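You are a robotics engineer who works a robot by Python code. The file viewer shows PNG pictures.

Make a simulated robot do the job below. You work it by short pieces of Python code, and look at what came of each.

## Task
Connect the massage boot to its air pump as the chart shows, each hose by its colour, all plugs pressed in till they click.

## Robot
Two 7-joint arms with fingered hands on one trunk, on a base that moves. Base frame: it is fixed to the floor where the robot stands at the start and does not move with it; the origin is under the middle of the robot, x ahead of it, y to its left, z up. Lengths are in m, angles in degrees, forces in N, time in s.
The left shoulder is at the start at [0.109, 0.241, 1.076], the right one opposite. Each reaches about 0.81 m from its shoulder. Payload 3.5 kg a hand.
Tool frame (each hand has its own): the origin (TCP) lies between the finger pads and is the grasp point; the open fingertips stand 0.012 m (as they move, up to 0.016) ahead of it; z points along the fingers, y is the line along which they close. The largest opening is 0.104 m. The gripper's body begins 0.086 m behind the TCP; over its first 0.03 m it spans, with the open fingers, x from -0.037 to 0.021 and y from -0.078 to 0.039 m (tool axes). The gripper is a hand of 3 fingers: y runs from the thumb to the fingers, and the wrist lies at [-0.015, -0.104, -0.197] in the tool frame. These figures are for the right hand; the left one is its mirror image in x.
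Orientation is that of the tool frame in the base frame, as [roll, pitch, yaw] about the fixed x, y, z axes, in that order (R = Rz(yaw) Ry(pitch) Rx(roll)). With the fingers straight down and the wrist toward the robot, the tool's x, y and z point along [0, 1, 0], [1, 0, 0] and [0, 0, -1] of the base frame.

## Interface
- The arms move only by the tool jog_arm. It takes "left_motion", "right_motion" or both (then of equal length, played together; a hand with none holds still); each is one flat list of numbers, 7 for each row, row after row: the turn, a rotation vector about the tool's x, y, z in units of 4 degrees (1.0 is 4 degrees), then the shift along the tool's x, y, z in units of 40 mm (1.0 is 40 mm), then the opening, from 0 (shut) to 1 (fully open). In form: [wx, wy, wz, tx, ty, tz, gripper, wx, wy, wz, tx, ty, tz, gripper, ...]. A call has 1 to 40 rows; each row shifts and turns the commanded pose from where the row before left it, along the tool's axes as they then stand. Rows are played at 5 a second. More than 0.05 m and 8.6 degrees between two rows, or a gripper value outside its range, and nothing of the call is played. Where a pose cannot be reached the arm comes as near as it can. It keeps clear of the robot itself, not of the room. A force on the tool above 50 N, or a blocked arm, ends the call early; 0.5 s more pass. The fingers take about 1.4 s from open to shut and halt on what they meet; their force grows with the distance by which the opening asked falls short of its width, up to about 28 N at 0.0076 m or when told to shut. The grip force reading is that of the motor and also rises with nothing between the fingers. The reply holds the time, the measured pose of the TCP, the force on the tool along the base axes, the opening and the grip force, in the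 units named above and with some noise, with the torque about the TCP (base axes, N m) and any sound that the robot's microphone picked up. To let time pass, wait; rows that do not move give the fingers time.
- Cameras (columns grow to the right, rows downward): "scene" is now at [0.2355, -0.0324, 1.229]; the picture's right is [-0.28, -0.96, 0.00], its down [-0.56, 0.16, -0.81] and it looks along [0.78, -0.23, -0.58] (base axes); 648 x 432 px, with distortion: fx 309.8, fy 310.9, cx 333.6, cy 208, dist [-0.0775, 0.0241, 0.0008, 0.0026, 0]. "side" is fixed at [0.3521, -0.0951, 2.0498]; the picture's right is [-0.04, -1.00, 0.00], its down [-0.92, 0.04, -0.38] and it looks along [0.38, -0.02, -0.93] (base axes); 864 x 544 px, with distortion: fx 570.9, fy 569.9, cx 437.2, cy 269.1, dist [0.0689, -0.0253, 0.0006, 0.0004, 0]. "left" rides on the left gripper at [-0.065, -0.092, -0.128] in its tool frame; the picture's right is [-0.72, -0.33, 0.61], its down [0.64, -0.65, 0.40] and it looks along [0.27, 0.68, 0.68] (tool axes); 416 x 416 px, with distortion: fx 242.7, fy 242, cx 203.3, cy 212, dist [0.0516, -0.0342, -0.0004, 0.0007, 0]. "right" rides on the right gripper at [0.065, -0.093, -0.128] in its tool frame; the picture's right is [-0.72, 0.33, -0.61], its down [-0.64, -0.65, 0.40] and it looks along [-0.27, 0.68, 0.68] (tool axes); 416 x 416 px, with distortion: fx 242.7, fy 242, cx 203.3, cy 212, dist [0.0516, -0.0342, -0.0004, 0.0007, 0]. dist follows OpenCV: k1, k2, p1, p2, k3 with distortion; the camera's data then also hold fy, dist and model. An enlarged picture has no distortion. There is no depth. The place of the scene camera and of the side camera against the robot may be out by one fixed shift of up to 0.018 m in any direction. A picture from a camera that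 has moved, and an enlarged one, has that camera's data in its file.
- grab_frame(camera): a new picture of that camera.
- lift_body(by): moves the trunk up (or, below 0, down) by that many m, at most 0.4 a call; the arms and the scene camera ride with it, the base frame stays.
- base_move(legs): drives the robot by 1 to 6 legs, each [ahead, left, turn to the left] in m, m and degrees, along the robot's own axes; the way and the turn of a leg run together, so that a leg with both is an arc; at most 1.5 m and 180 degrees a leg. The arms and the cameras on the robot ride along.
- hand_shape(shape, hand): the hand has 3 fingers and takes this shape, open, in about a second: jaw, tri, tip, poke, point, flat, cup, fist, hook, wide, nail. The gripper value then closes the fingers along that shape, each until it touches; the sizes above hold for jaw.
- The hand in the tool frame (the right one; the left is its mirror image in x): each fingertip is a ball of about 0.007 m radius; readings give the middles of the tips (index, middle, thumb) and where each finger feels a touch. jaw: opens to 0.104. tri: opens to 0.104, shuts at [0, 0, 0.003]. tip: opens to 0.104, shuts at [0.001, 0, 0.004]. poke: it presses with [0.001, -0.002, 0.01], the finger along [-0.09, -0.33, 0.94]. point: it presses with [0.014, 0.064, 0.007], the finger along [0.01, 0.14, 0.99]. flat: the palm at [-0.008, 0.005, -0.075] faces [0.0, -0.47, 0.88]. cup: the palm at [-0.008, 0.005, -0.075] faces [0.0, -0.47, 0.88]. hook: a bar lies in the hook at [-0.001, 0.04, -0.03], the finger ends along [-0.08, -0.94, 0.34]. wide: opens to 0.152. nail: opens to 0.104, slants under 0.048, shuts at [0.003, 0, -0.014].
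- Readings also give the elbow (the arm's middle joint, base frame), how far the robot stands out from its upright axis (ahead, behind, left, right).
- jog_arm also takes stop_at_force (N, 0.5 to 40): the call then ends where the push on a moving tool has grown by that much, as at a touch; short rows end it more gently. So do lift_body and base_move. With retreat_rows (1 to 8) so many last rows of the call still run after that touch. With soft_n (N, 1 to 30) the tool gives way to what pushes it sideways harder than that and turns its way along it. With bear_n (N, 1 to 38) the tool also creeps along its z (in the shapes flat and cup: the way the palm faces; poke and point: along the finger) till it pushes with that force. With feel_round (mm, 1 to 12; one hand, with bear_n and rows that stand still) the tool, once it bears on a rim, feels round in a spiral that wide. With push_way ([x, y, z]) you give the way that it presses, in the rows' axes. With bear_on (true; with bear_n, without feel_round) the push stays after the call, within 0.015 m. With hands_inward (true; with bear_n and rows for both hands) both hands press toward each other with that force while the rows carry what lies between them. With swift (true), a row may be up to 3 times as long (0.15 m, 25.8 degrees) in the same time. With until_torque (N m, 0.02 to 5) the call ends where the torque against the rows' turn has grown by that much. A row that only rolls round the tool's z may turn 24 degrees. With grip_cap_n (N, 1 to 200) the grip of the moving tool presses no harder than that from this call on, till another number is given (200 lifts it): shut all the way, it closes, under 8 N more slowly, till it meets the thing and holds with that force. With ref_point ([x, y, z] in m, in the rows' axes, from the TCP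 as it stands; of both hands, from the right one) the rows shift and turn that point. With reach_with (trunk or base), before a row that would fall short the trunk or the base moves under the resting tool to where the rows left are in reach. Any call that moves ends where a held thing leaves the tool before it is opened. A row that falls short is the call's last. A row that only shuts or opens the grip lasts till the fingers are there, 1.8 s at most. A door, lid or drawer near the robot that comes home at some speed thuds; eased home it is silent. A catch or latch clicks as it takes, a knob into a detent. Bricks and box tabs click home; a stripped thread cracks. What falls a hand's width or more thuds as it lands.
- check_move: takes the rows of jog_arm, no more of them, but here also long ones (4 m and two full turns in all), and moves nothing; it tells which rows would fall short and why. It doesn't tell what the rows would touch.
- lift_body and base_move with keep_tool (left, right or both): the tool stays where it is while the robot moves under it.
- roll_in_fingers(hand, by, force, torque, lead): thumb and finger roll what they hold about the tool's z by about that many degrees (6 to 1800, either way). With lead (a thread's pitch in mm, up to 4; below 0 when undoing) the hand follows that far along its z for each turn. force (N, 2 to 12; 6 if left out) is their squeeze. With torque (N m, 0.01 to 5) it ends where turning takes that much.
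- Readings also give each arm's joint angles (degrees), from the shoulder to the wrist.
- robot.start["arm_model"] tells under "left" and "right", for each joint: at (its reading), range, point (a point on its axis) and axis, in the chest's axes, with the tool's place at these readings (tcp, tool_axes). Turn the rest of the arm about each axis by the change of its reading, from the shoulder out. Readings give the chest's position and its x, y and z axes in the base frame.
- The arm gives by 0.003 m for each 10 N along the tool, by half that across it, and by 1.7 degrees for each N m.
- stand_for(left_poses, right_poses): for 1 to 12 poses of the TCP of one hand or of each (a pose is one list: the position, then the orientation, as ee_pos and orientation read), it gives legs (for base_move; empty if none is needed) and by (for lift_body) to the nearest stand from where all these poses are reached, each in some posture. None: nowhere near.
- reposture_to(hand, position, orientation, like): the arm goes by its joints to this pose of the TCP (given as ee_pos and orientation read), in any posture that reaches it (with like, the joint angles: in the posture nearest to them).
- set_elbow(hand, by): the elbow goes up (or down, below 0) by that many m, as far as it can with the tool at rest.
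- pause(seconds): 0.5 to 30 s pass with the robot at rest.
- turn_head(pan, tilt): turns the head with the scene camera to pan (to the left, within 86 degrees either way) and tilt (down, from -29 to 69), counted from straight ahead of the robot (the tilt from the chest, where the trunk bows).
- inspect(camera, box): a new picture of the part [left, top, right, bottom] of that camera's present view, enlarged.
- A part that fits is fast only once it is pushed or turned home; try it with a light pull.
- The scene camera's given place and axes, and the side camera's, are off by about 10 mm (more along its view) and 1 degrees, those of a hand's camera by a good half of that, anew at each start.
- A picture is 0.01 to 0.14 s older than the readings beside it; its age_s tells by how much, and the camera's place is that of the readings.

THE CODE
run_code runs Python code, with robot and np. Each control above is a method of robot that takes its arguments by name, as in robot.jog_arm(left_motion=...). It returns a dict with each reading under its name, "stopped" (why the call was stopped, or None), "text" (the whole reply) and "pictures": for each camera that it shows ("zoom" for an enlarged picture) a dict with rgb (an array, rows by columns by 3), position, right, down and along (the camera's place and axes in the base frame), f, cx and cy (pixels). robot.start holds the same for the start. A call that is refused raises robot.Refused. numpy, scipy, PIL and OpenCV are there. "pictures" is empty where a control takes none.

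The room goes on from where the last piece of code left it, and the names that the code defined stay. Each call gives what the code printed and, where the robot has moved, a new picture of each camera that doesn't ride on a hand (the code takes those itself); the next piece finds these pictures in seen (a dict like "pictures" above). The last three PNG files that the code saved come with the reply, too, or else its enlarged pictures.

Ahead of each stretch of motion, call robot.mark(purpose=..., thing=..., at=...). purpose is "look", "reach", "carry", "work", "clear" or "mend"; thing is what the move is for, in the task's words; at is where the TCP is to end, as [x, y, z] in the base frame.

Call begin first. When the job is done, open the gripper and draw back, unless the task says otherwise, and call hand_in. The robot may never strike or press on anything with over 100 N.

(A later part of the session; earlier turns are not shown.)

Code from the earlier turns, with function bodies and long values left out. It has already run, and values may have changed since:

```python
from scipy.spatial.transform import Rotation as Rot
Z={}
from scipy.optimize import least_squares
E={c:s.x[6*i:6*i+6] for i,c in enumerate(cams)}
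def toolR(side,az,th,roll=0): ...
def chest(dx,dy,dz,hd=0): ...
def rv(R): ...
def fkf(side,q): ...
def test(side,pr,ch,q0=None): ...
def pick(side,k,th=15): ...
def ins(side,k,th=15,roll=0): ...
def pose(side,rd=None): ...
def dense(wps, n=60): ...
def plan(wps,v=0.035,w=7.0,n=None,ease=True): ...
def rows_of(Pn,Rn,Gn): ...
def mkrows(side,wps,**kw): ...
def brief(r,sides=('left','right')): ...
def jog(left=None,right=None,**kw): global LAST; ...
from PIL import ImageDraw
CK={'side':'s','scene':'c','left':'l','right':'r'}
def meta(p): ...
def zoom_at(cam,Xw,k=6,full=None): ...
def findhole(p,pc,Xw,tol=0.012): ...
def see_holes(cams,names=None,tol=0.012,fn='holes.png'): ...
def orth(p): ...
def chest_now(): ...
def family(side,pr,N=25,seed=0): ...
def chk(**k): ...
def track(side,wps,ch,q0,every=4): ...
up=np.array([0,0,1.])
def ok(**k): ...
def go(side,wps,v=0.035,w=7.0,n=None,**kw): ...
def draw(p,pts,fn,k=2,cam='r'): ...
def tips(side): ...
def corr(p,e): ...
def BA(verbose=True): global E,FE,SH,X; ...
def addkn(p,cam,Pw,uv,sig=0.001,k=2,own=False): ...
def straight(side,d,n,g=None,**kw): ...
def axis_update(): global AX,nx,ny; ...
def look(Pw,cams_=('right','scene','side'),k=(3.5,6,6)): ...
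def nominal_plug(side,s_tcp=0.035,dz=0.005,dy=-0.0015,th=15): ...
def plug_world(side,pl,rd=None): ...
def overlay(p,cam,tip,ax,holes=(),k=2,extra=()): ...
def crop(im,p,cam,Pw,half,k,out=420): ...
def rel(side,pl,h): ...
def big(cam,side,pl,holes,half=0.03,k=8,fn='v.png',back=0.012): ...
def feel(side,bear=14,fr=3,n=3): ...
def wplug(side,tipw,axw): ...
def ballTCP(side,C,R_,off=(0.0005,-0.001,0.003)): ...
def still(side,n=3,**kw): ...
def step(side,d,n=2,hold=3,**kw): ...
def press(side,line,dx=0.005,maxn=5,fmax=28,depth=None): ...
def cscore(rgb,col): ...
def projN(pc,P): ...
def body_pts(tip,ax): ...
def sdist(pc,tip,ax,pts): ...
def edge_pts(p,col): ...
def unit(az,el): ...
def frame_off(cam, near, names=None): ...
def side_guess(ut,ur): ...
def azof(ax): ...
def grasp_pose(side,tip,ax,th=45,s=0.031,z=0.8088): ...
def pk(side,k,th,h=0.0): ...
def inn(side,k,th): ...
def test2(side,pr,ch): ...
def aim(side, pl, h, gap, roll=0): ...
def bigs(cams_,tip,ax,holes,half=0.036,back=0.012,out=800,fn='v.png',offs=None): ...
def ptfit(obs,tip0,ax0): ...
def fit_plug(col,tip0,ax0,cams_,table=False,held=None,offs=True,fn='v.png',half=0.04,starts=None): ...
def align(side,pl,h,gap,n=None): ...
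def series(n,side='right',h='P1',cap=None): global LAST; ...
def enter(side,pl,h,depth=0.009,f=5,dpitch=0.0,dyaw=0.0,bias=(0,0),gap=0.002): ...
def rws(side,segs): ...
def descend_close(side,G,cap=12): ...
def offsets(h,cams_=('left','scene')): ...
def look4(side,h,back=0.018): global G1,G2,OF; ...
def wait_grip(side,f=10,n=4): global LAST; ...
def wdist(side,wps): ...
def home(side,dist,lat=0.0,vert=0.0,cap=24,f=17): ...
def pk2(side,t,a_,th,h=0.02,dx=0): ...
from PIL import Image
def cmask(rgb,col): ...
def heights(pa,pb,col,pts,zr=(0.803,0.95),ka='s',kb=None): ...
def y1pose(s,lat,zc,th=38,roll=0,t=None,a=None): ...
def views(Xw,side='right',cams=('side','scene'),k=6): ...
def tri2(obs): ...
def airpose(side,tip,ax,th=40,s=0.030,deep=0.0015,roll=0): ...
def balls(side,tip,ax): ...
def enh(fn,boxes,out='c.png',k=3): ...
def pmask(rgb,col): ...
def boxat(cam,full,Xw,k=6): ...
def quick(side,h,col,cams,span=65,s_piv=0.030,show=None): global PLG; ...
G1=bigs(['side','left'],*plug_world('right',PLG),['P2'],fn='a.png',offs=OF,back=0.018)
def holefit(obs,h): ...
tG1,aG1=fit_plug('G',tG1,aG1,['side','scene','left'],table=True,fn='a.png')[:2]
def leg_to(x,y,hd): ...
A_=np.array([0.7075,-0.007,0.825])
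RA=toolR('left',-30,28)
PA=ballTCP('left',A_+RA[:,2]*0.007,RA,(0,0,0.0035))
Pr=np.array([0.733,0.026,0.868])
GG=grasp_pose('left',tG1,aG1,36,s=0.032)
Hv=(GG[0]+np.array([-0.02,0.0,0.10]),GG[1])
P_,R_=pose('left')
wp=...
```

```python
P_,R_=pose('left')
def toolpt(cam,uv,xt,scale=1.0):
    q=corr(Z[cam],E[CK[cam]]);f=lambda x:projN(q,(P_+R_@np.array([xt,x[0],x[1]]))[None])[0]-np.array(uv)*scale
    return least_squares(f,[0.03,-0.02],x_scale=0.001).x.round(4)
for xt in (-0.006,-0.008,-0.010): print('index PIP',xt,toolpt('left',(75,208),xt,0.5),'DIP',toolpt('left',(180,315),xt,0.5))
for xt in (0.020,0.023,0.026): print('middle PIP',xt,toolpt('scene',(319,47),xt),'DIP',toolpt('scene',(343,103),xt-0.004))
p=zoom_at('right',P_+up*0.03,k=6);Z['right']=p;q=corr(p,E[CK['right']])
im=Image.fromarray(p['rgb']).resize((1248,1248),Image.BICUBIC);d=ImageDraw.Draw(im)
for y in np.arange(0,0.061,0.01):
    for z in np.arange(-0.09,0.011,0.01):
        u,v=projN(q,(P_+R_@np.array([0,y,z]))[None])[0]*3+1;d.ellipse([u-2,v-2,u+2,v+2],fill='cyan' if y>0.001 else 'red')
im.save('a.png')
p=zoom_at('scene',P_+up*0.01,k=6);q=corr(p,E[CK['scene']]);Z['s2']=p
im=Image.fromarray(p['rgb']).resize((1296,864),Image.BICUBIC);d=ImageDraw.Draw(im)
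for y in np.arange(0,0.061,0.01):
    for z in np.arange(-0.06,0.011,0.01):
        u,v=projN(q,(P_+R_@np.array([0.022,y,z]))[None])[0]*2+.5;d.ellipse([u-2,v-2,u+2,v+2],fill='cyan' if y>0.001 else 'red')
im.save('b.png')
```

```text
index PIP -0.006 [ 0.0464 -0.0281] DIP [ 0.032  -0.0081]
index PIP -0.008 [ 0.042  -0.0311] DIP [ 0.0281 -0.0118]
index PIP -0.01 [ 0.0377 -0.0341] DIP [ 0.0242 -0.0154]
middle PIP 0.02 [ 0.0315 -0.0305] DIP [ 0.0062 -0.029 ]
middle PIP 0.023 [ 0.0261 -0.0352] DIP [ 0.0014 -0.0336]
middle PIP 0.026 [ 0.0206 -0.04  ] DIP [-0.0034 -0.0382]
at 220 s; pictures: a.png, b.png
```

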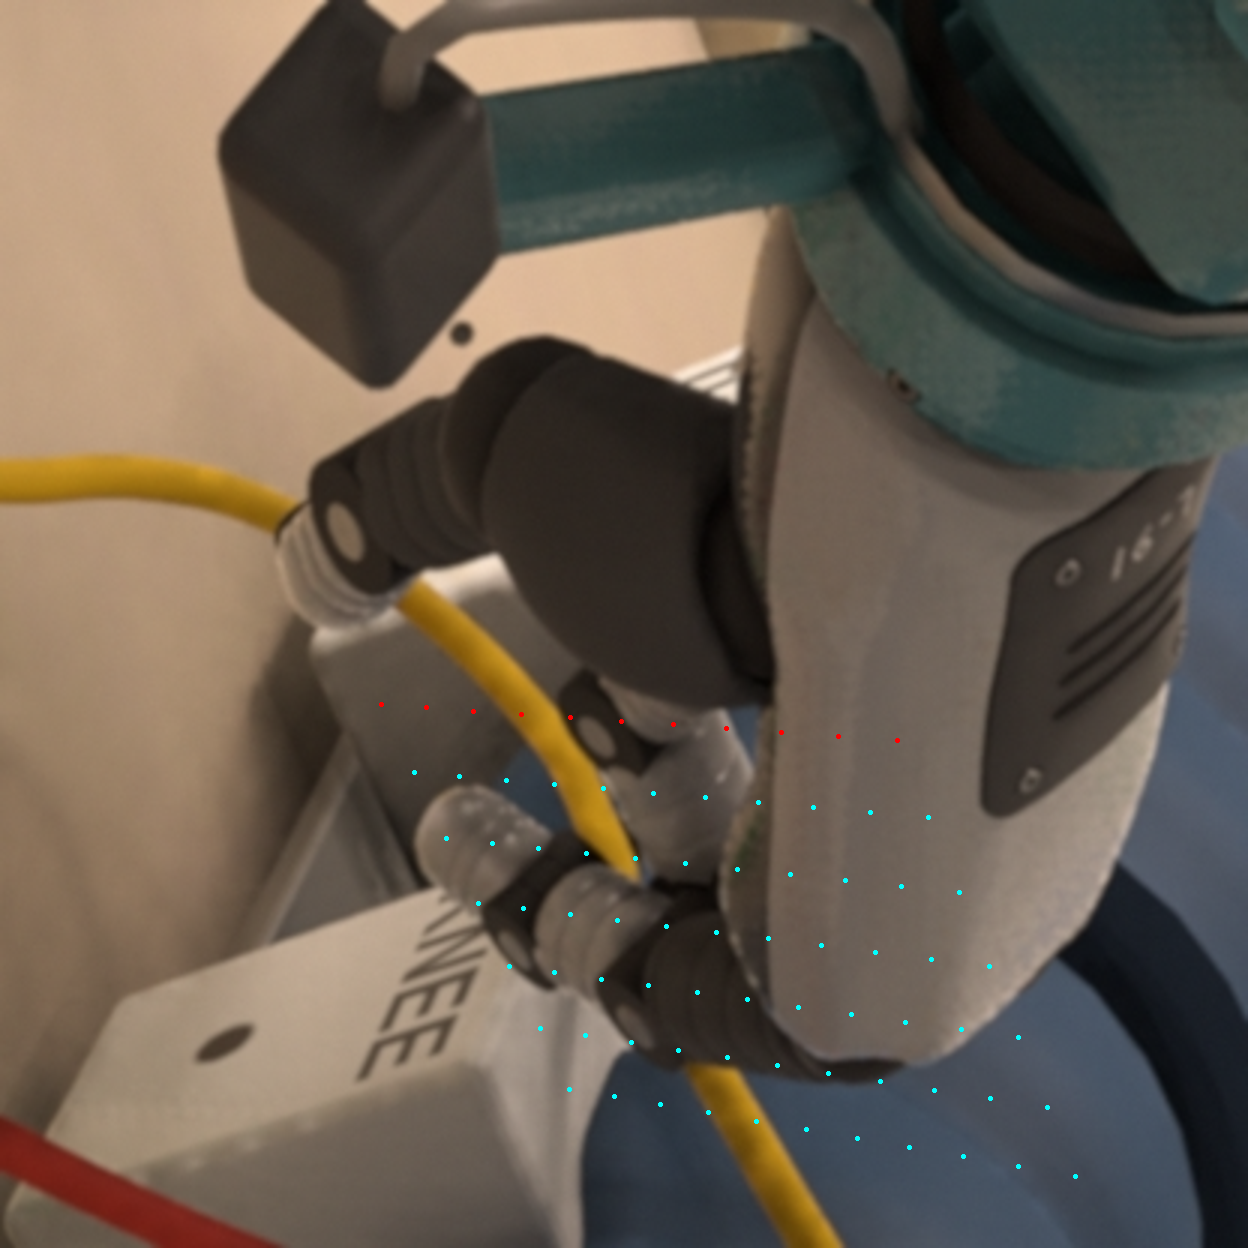

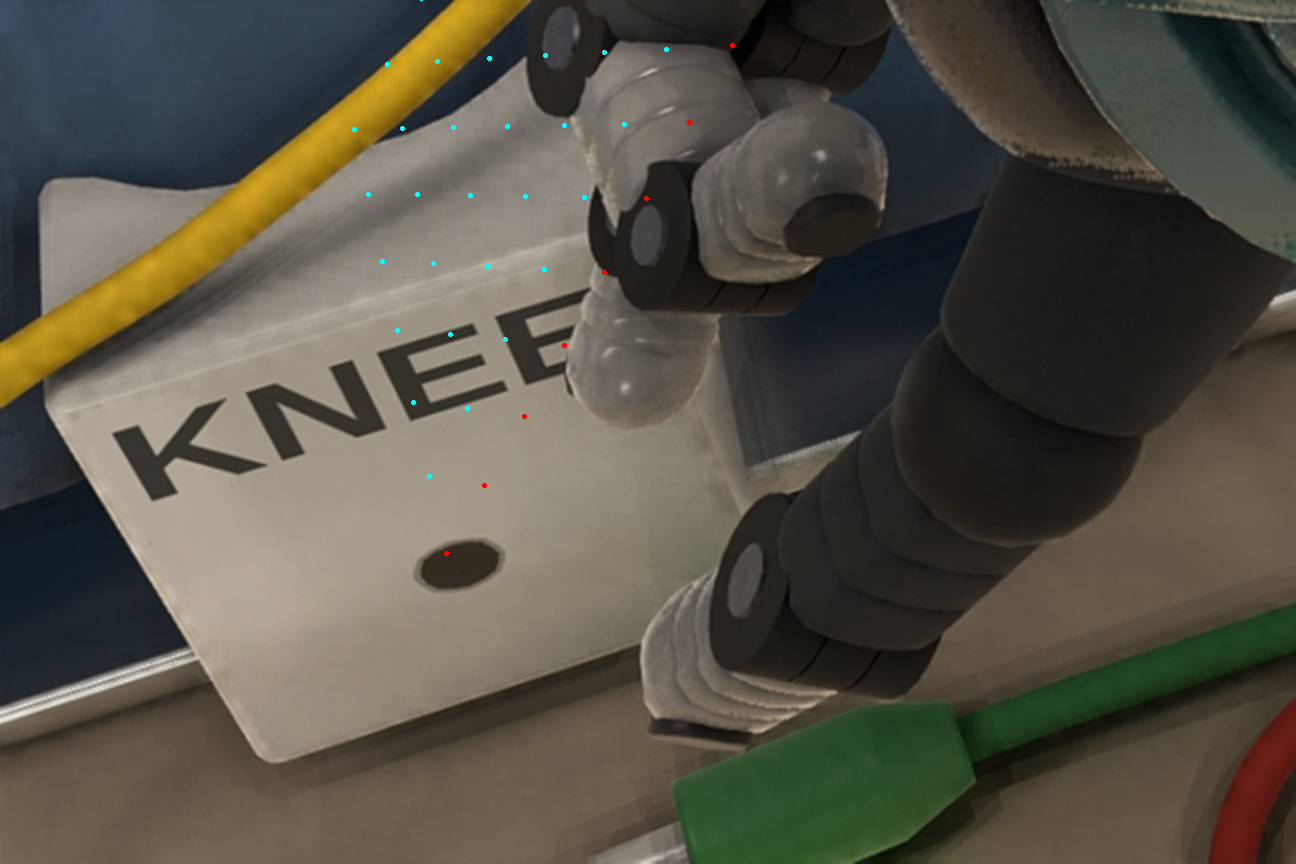

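```python
def ipose(side,I,az,th,roll,yi):
    R2=toolR(side,az,th,roll);return np.array(I)-R2@np.array([0,yi,0.0038]),R2
W1=ipose('left',[0.722,-0.094,0.865],95,35,-12,0.018);W2=ipose('left',[0.7275,-0.0895,0.8175],95,35,-10,0.018)
wp=[(*W1,0.2),(*W2,0.2)];print(wdist('left',wp),W2[0])
robot.mark(purpose='reach',thing='green plug for KNEE',at=[float(x) for x in W2[0]])
go('left',wp,v=0.012,w=4,stop_at_force=4)
balls('left',tG1,aG1)
views([0.71,-0.085,0.83],side='left',cams=('right','scene'),k=6)
```

```text
[0.415 0.418 0.421 0.425 0.43  0.431] [ 0.7095 -0.0933  0.8174]
t 224.2 stopped: None
  left [0.7104, -0.0922, 0.8194] [167.8, -34.6, 101.6] F [0.2, 0.9, 0.6] T [-0.01, -0.01, -0.01] w 0.0209 gf 0.2
    q [108.3, -6.8, -114.3, 96.0, 61.5, -114.6, 105.3] el [0.644, 0.0414, 1.0849] tips [[-0.0005, 0.0182, 0.0046], [0.0095, -0.004, -0.047], [0.0004, -0.0186, 0.0037]]
  >> left joints allow a turn about the tool's z of: [180.0, -30.0]
   err mm [0.9 1.1 2. ] deg [ 0.2  0.  -0.4]
  ball 0 s 0.0382 lat -0.0189 up 0.0091
  ball 2 s 0.0377 lat 0.0176 up 0.0039
at 224 s; pictures: scene, side, a.png, b.png, c.png
```

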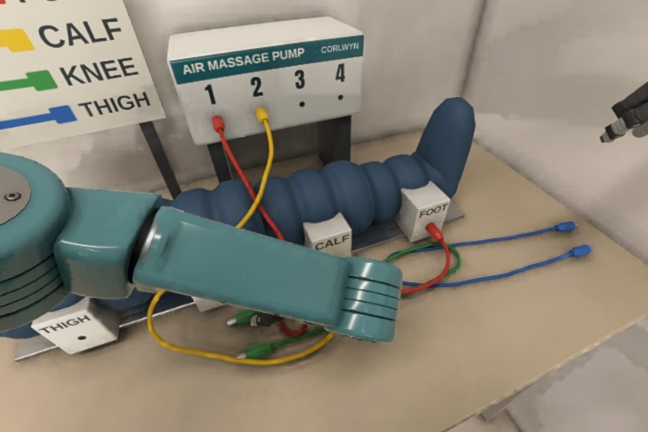

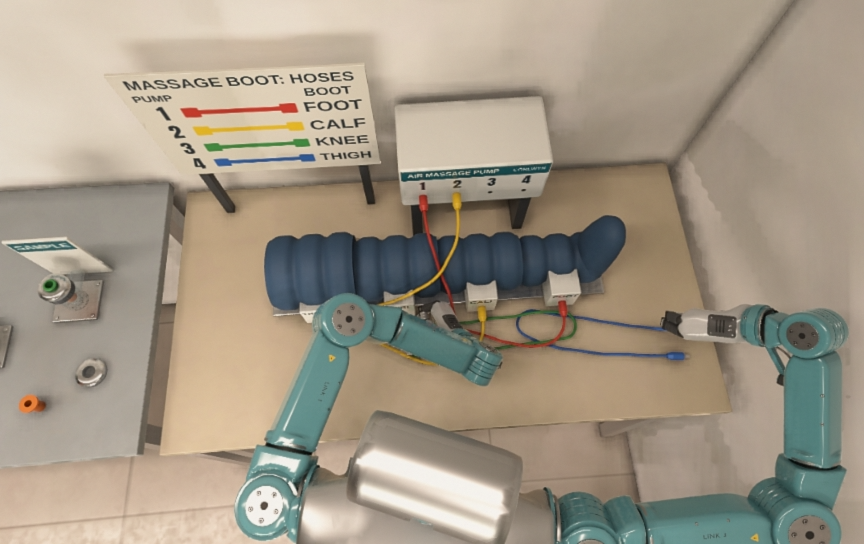

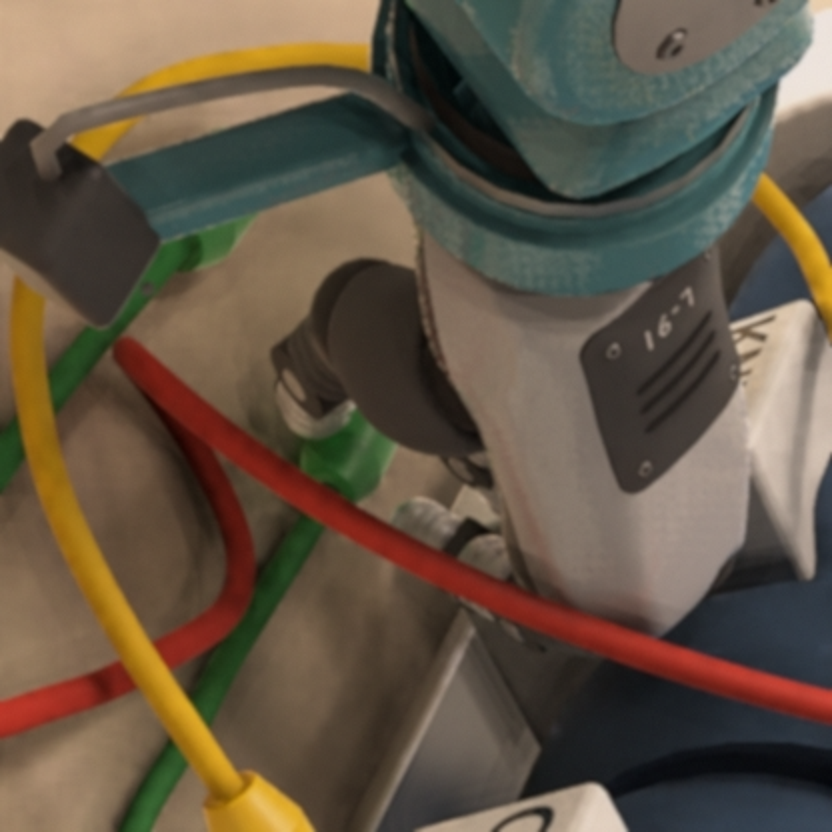

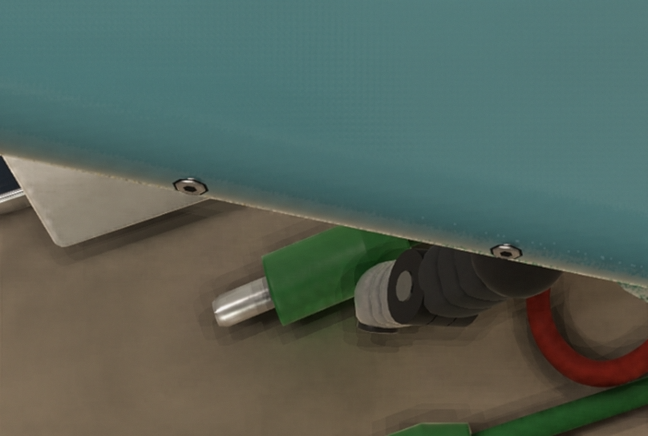

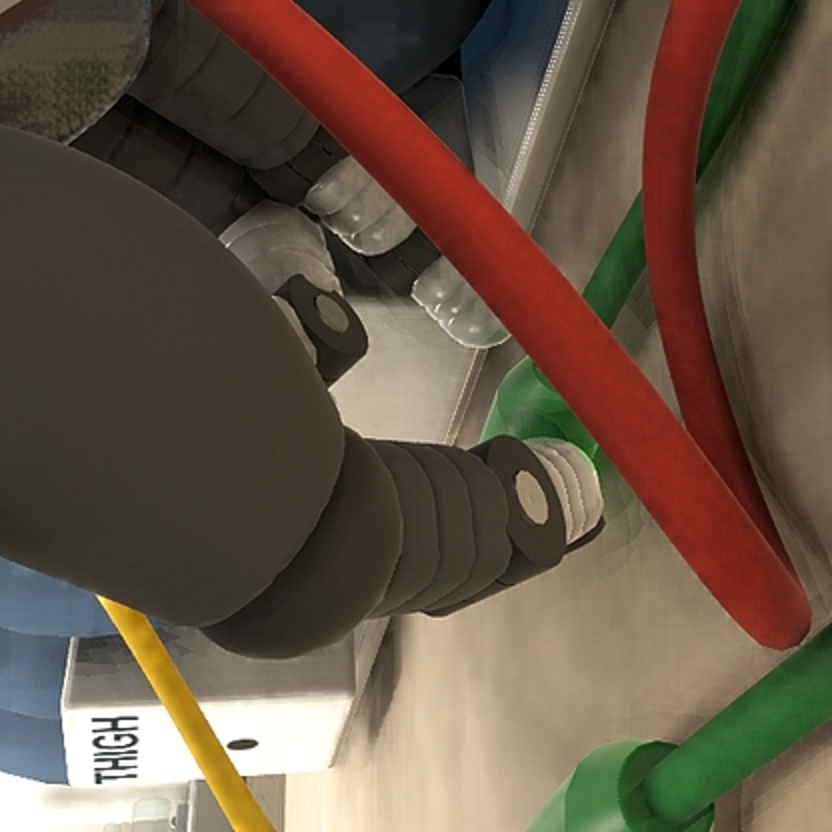

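```python
W1=ipose('left',[0.720,-0.088,0.8142],94,36,-6,0.018);W2=ipose('left',[0.7115,-0.0835,0.8112],92,37,-1.5,0.018)
robot.mark(purpose='reach',thing='green plug for KNEE',at=[float(x) for x in W2[0]])
go('left',[(*W1,0.2),(*W2,0.2)],v=0.007,w=3,stop_at_force=3)
t_,a_=fit_plug('G',tG1+[-0.009,0,0],unit(np.radians(90),0),['scene','left','right'],table=True,fn='a.png')[:2]
balls('left',t_,a_)
```

```text
t 226.4 stopped: None
  left [0.6922, -0.0876, 0.8125] [178.2, -37.0, 93.1] F [-0.7, -0.2, 0.2] T [0.01, 0.0, 0.0] w 0.0209 gf 0.1
    q [105.0, -3.8, -110.1, 97.7, 62.2, -115.1, 98.4] el [0.6511, 0.0563, 1.0748] tips [[-0.0005, 0.0182, 0.0046], [0.0095, -0.004, -0.047], [0.0004, -0.0186, 0.0037]]
  >> left joints allow a turn about the tool's z of: [170.0, -40.0]
   err mm [-1.3 -1.2 -1.3] deg [0.  0.1 0. ]
scene frame offset mm [-0.  -0.2] n 3 spread [0.1 0.1]
left no holes
right frame offset mm [5.3 2.7] n 1 spread [0. 0.]
  scene inliers 381 / 901 extra offset mm [0. 0.]
  left inliers 173 / 472 extra offset mm [-0.   0.1]
  right inliers 12 / 269 extra offset mm [-0.   0.1]
tip [ 0.6901 -0.0538  0.8095] az 99.6 el 0.0 sd mm [0.2 0.2 4. ] deg [ 0.2 10. ]
  ball 0 s 0.0338 lat -0.0149 up -0.0005
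  ball 2 s 0.0287 lat 0.0216 up -0.0002
at 226 s; pictures: scene, side, a.png
```

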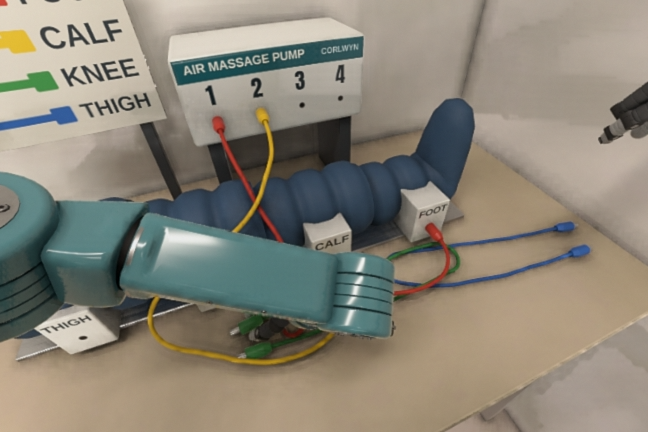

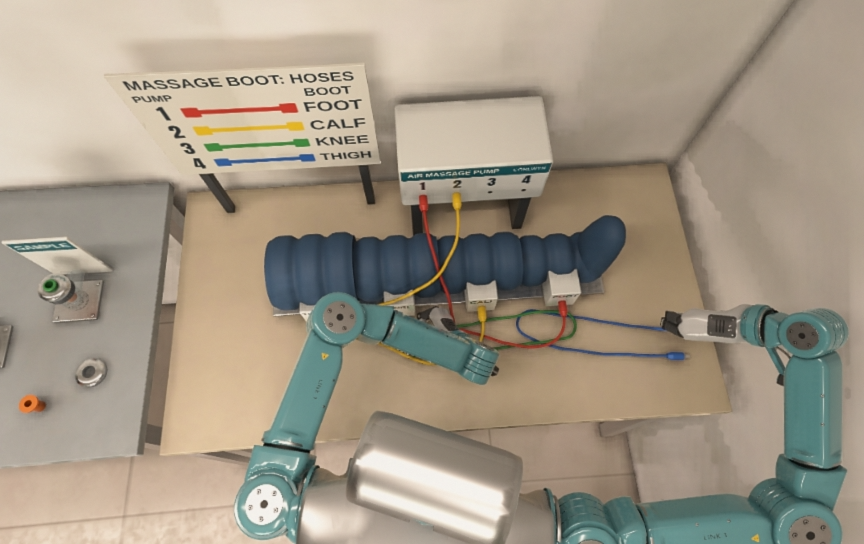

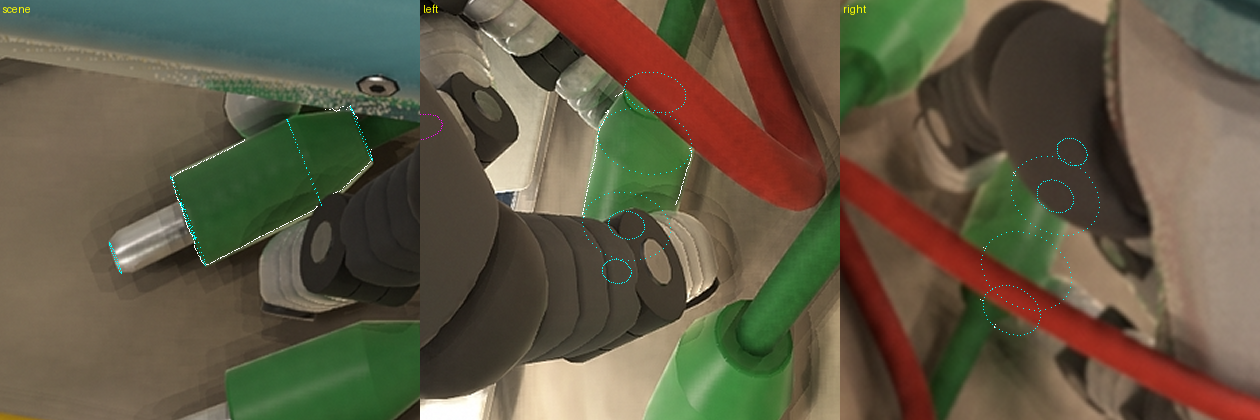

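```python
l=np.cross(up,a_);I=t_-a_*0.0315-l*0.017;I[2]=0.8085
R2=toolR('left',azof(a_)-0.5,38,-0.5);P2=I-R2@np.array([-0.0005,0.0182,0.0046])
robot.mark(purpose='reach',thing='green plug for KNEE',at=[float(x) for x in P2])
r=go('left',[(P2,R2,0.2)],n=4,stop_at_force=2.5);balls('left',t_,a_)
if r['stopped'] is None and 'left_touch' not in r['text'] and r['left_contact_force'][2]<1.8:
    jog(left=[0,0,0,0,0,0,0.0]*2,grip_cap_n=20);wait_grip('left',14,3);balls('left',t_,a_)
G2=bigs(['scene','left'],t_,a_,[],fn='a.png',back=0.024)
```

```text
t 227.7 stopped: None
  left [0.6947, -0.086, 0.8125] [179.4, -37.5, 99.5] F [0.1, 0.3, 0.4] T [-0.01, 0.01, 0.0] w 0.021 gf 0.1
    q [105.3, -5.6, -110.4, 91.5, 67.4, -115.4, 100.2] el [0.647, 0.0481, 1.0719] tips [[-0.0005, 0.0182, 0.0046], [0.0095, -0.004, -0.047], [0.0004, -0.0186, 0.0037]]
  >> left joints allow a turn about the tool's z of: [170.0, -30.0]
   err mm [0.2 1.3 0.2] deg [-0.5 -0.1 -0. ]
  ball 0 s 0.0303 lat -0.0174 up -0.0008
  ball 2 s 0.0298 lat 0.0194 up 0.0002
t 229.2 stopped: None
  left [0.6951, -0.0874, 0.8137] [179.2, -37.9, 99.8] F [0.7, -0.4, 3.4] T [-0.01, -0.03, -0.01] w 0.0127 gf 20.2
    q [105.4, -5.8, -110.4, 91.1, 67.5, -115.7, 99.9] el [0.6454, 0.0493, 1.0754] tips [[-0.0028, 0.0125, 0.0039], [0.0097, -0.0033, -0.055], [0.0021, -0.0141, 0.0023]]
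  >> left_mean force: [0.17, 0.35, 2.1]
  >> left_touch: [[-0.0031, 0.009, 0.0051], -, [0.0004, -0.0088, 0.0019]]
  >> right_mean force: [-0.04, 0.02, -0.07]
  >> left joints allow a turn about the tool's z of: [170.0, -30.0]
  ball 0 s 0.0339 lat -0.0119 up -0.0005
  ball 2 s 0.0309 lat 0.0148 up 0.0035
at 230 s; pictures: scene, side, a.png
```

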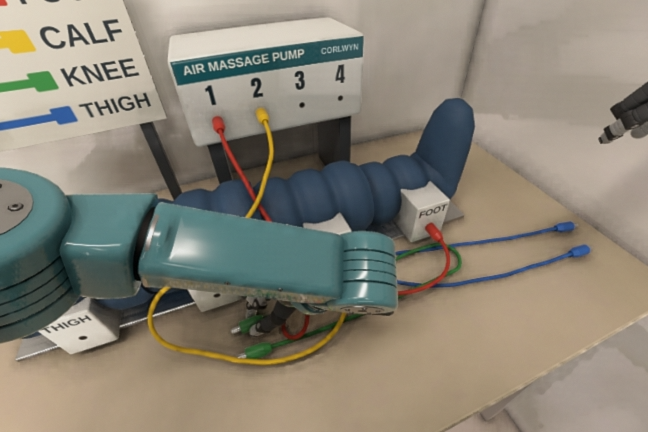

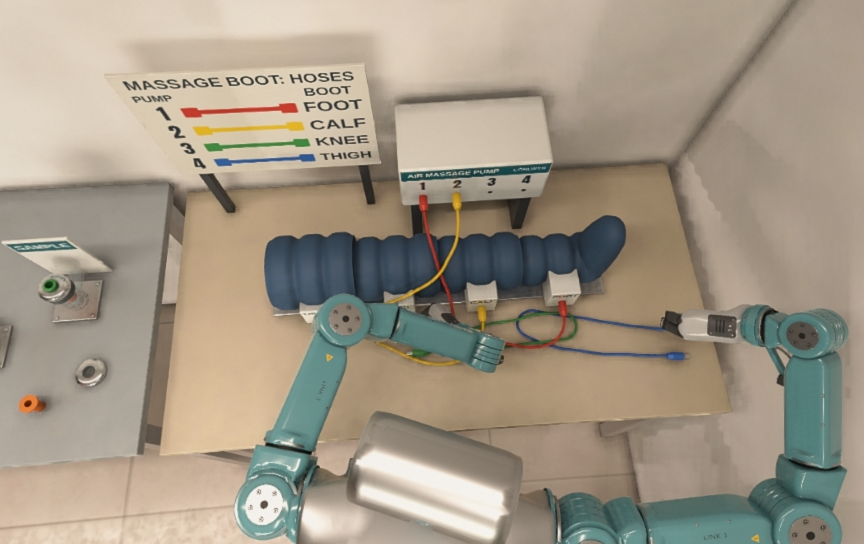

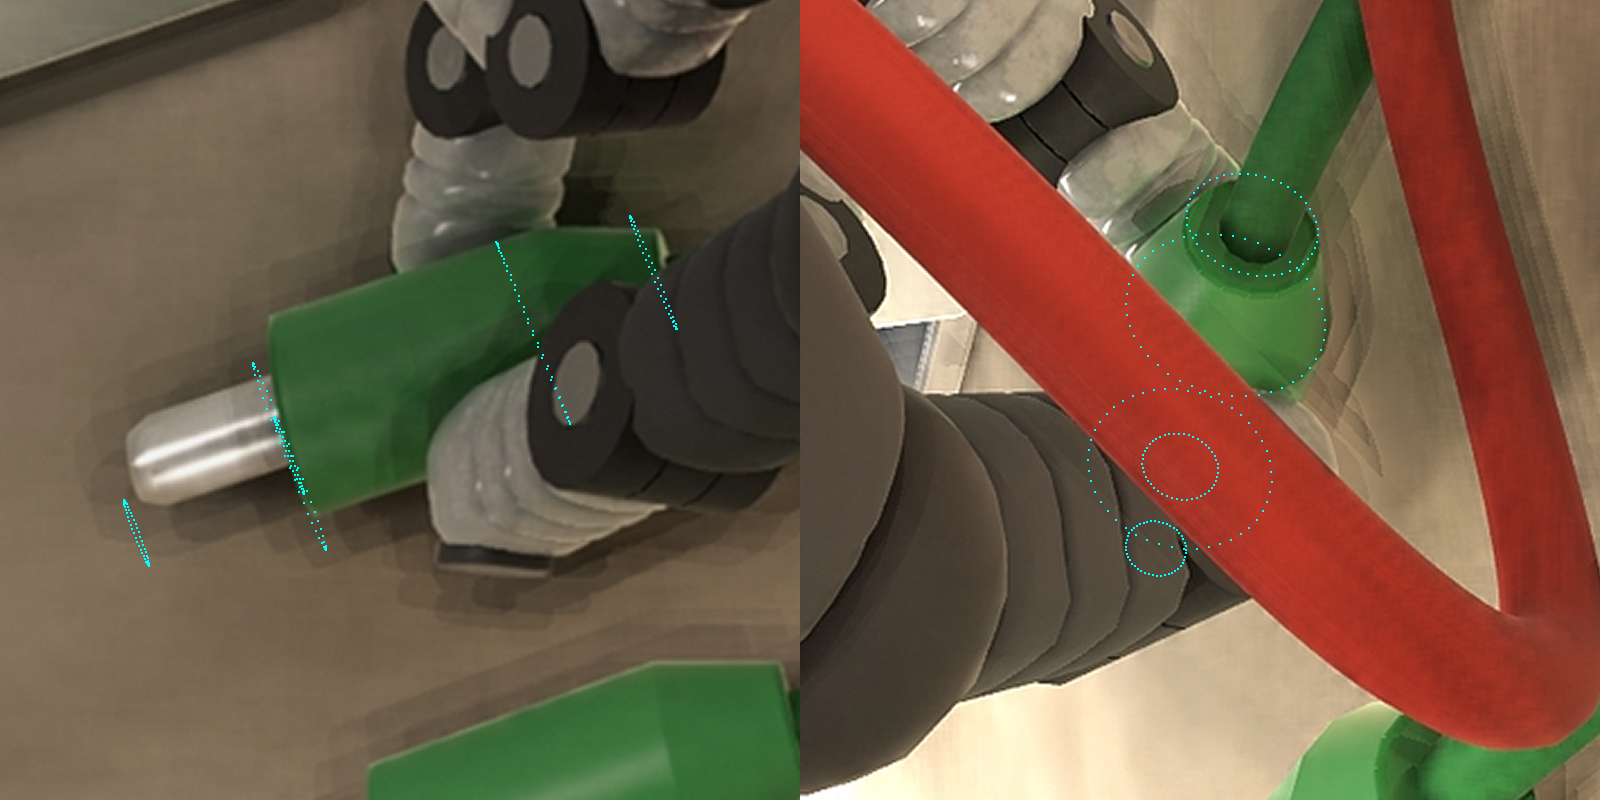

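```python
P_,R_=pose('left');c=P_+R_@np.array([-0.0003,-0.0006,0.003]);ax=unit(np.radians(96),np.radians(3))
PLG=wplug('left',c+ax*0.031,ax)
E_=aim('left',PLG,'KNEE',0.014,6);print(E_[0],Rot.from_matrix(E_[1]).as_euler('xyz',degrees=True))
wp=[(P_+[-0.003,0.002,0.022],toolR('left',97,37),0),(np.array([0.687,-0.072,0.850]),toolR('left',60,35,3),0),(np.array([0.686,-0.056,0.849]),toolR('left',25,34,6),0),(E_[0],E_[1],0)]
print(wdist('left',wp));rows=mkrows('left',wp,v=0.016,w=6);print(len(rows)//7,ok(left_motion=rows))
```

```text
[ 0.6893 -0.0505  0.8456] [-172.4951  -35.0614    0.2398]
[0.447 0.436 0.415 0.395 0.376 0.357 0.339 0.322 0.307 0.293 0.28  0.271 0.264 0.258 0.255 0.256 0.256]
19 True
at 230 s; pictures: scene, side
```

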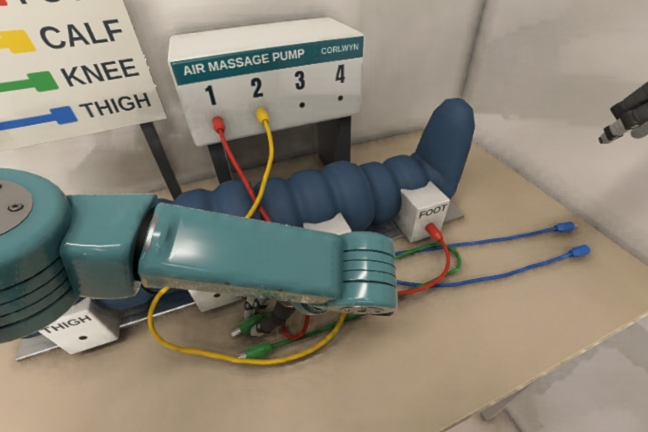

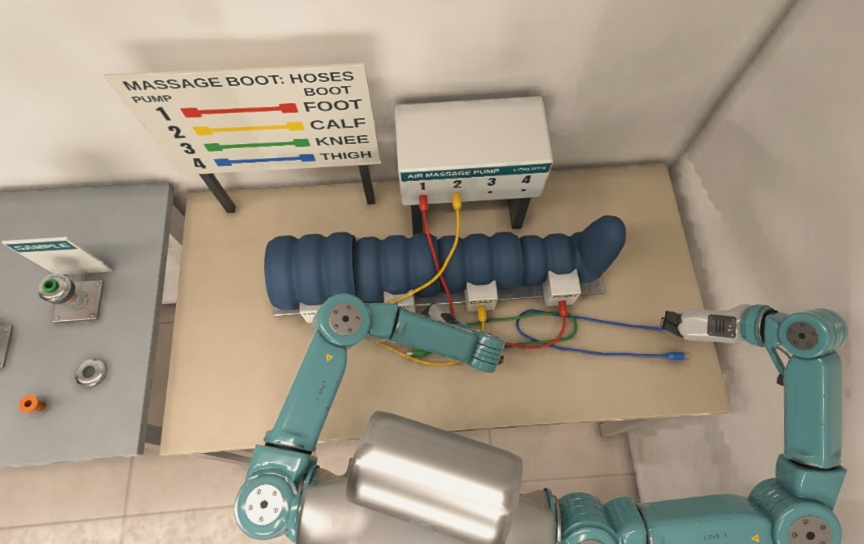

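```python
robot.mark(purpose='carry',thing='green plug to the KNEE socket',at=[float(x) for x in E_[0]])
go('left',wp,v=0.016,w=6,grip_cap_n=19)
rel('left',PLG,'KNEE');look4('left','KNEE')
```

```text
t 234.1 stopped: None
  left [0.6907, -0.0509, 0.8429] [-172.6, -35.0, 0.3] F [0.1, 0.3, 0.6] T [-0.02, -0.02, 0.04] w 0.0115 gf 19.0
    q [124.4, 37.5, -123.8, 139.4, 33.1, -52.8, 35.6] el [0.6251, 0.275, 1.1489] tips [[-0.0025, 0.0123, 0.0034], [0.0089, -0.0033, -0.0595], [0.0043, -0.0129, 0.0016]]
  >> left_touch: [[-0.0014, 0.0083, 0.004], -, [0.0038, -0.0087, 0.0032]]
  >> left joints allow a turn about the tool's z of: [30.0, -20.0]
   err mm [ 1.4 -0.4 -2.7] deg [-0.1  0.1  0. ]
tip rel hole mm (in,left,up) [-12.6  -0.4  -2.7] yaw,pitch -0.0 -0.1
right frame offset mm [0.9 0.9] n 1 spread [0. 0.]
scene frame offset mm [-0.4 -0.8] n 3 spread [0.1 0.3]
at 236 s; pictures: scene, side, a.png, b.png
```

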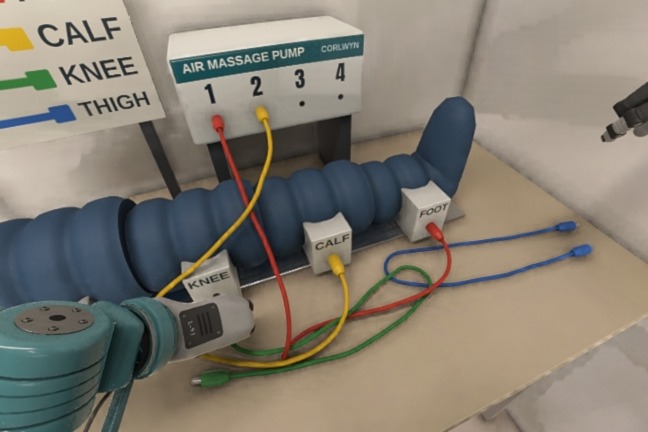

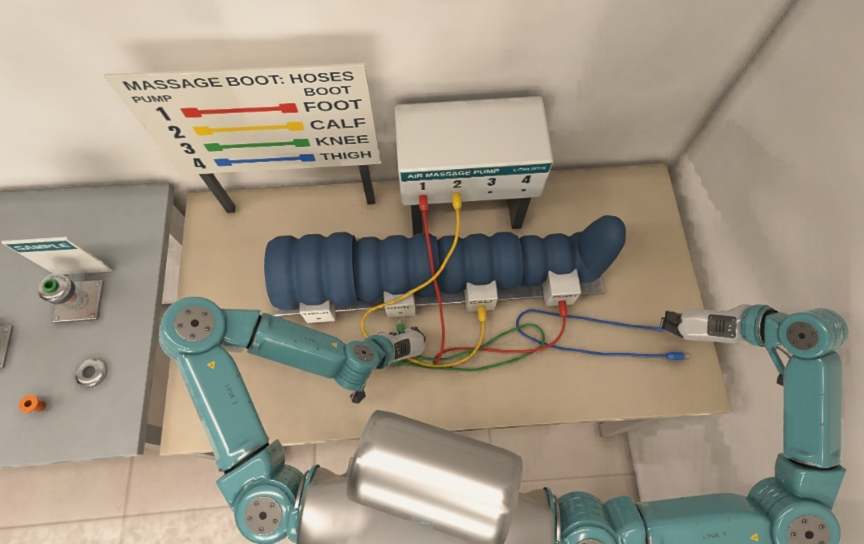

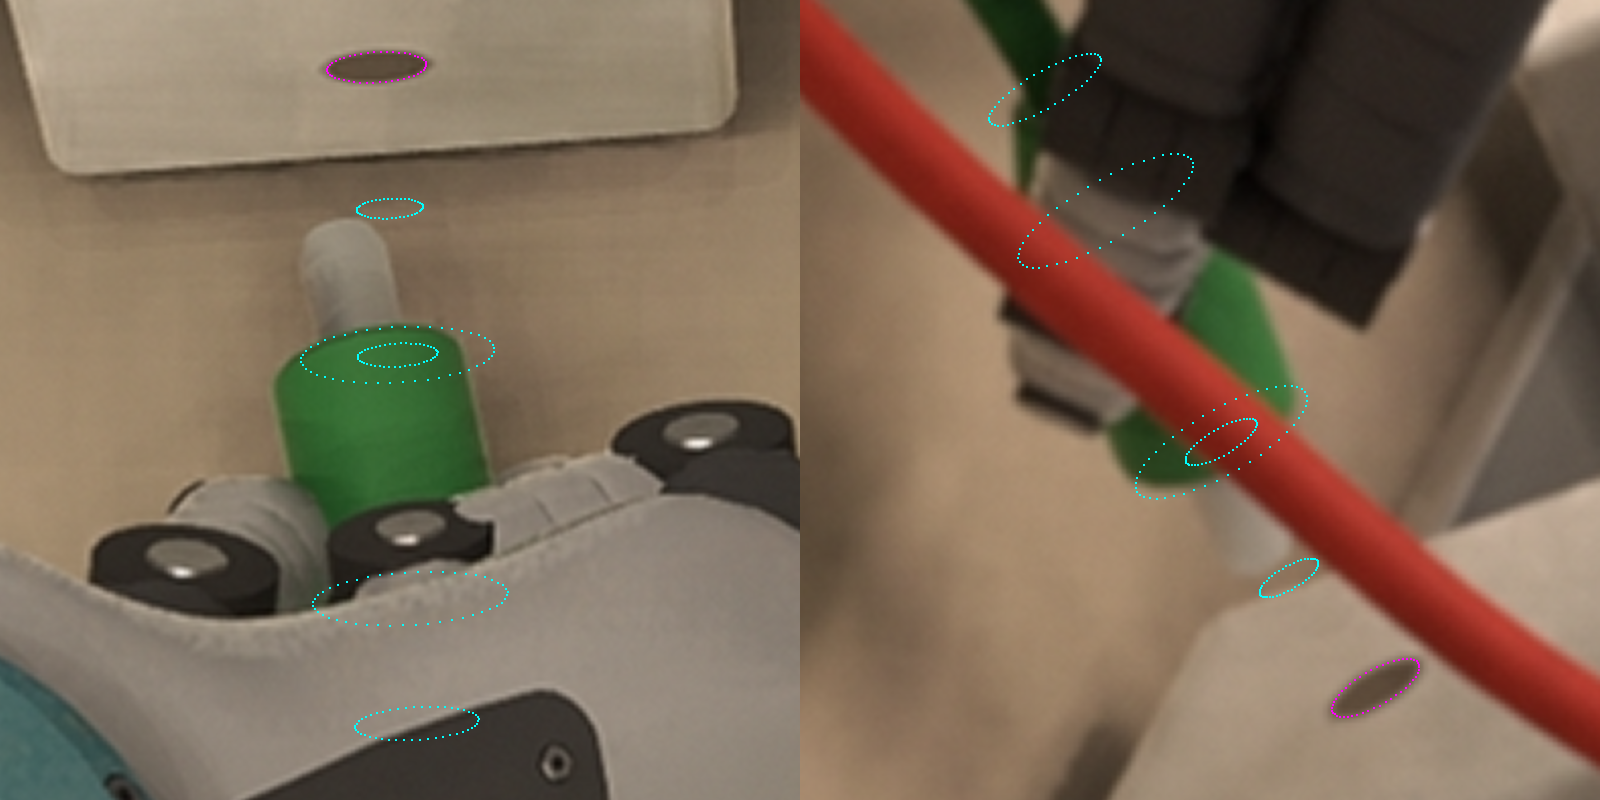

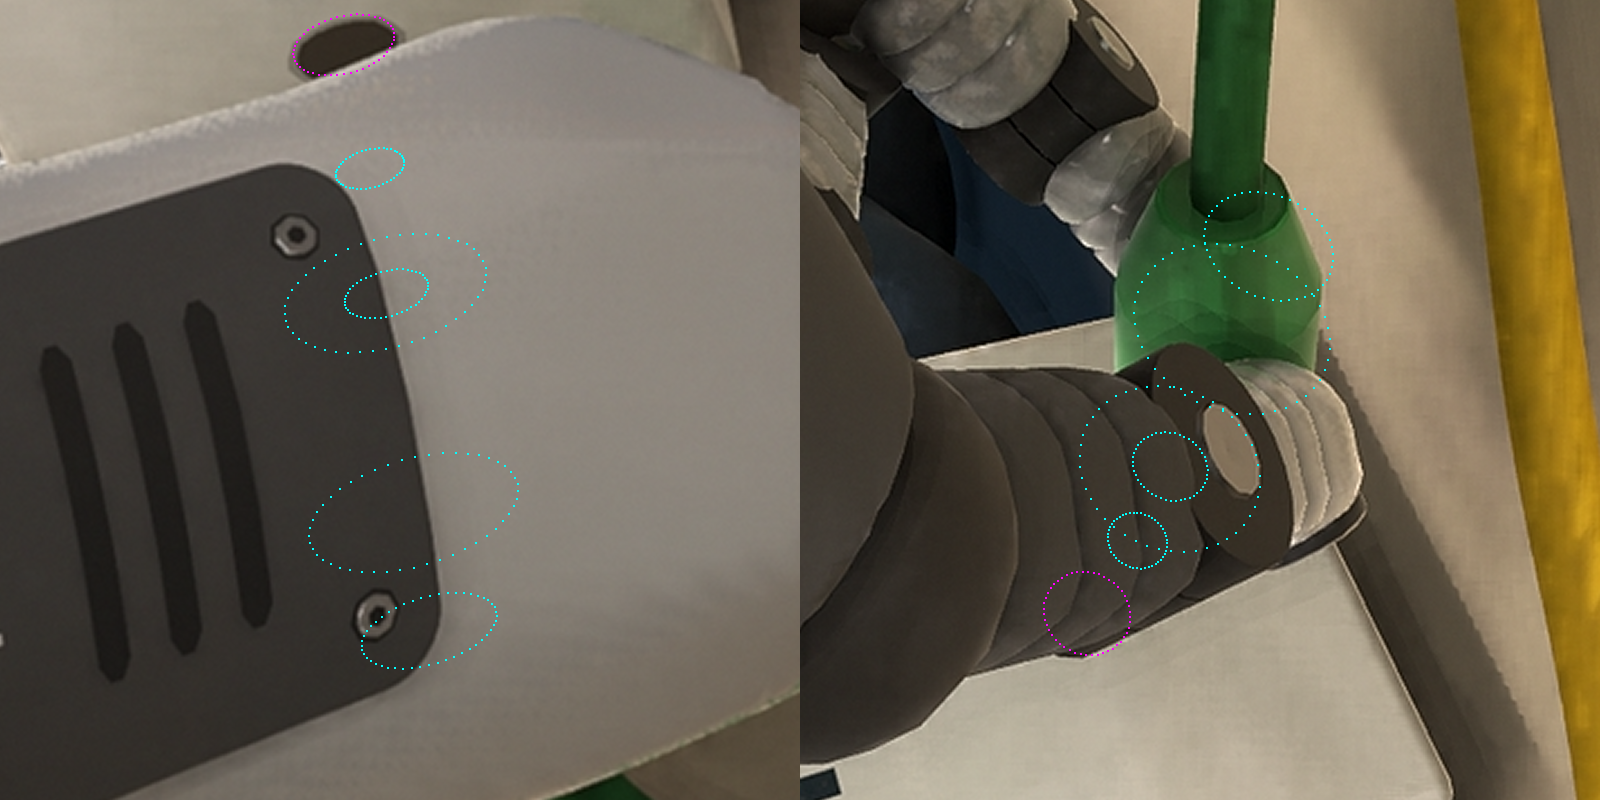

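```python
obs=[(G1['side'],0,(340,232)),(G1['side'],.0138,(367,361)),(G1['right'],0,(1262,559)),(G1['right'],.0138,(1214,434)),(G2['left'],.048,(1221,198))]
t_,a_=ptfit(obs,*plug_world('left',PLG));PLG=wplug('left',t_,a_);rel('left',PLG,'KNEE');print((PLG[0]-PLG[1]*0.031).round(4),PLG[1].round(3));look4('left','KNEE')
```

```text
res mm [-0.4 -0.1  0.8  0.3  0.5 -0.3 -0.6  0.2 -0.1  0.5]
tip rel hole mm (in,left,up) [-13.1   4.8  -6.4] yaw,pitch 12.8 -6.7
[0.     0.0011 0.0031] [ 0.723 -0.153  0.674]
right no holes
scene frame offset mm [-0.3 -0.8] n 3 spread [0.1 0.3]
at 240 s; pictures: a.png, b.png
```

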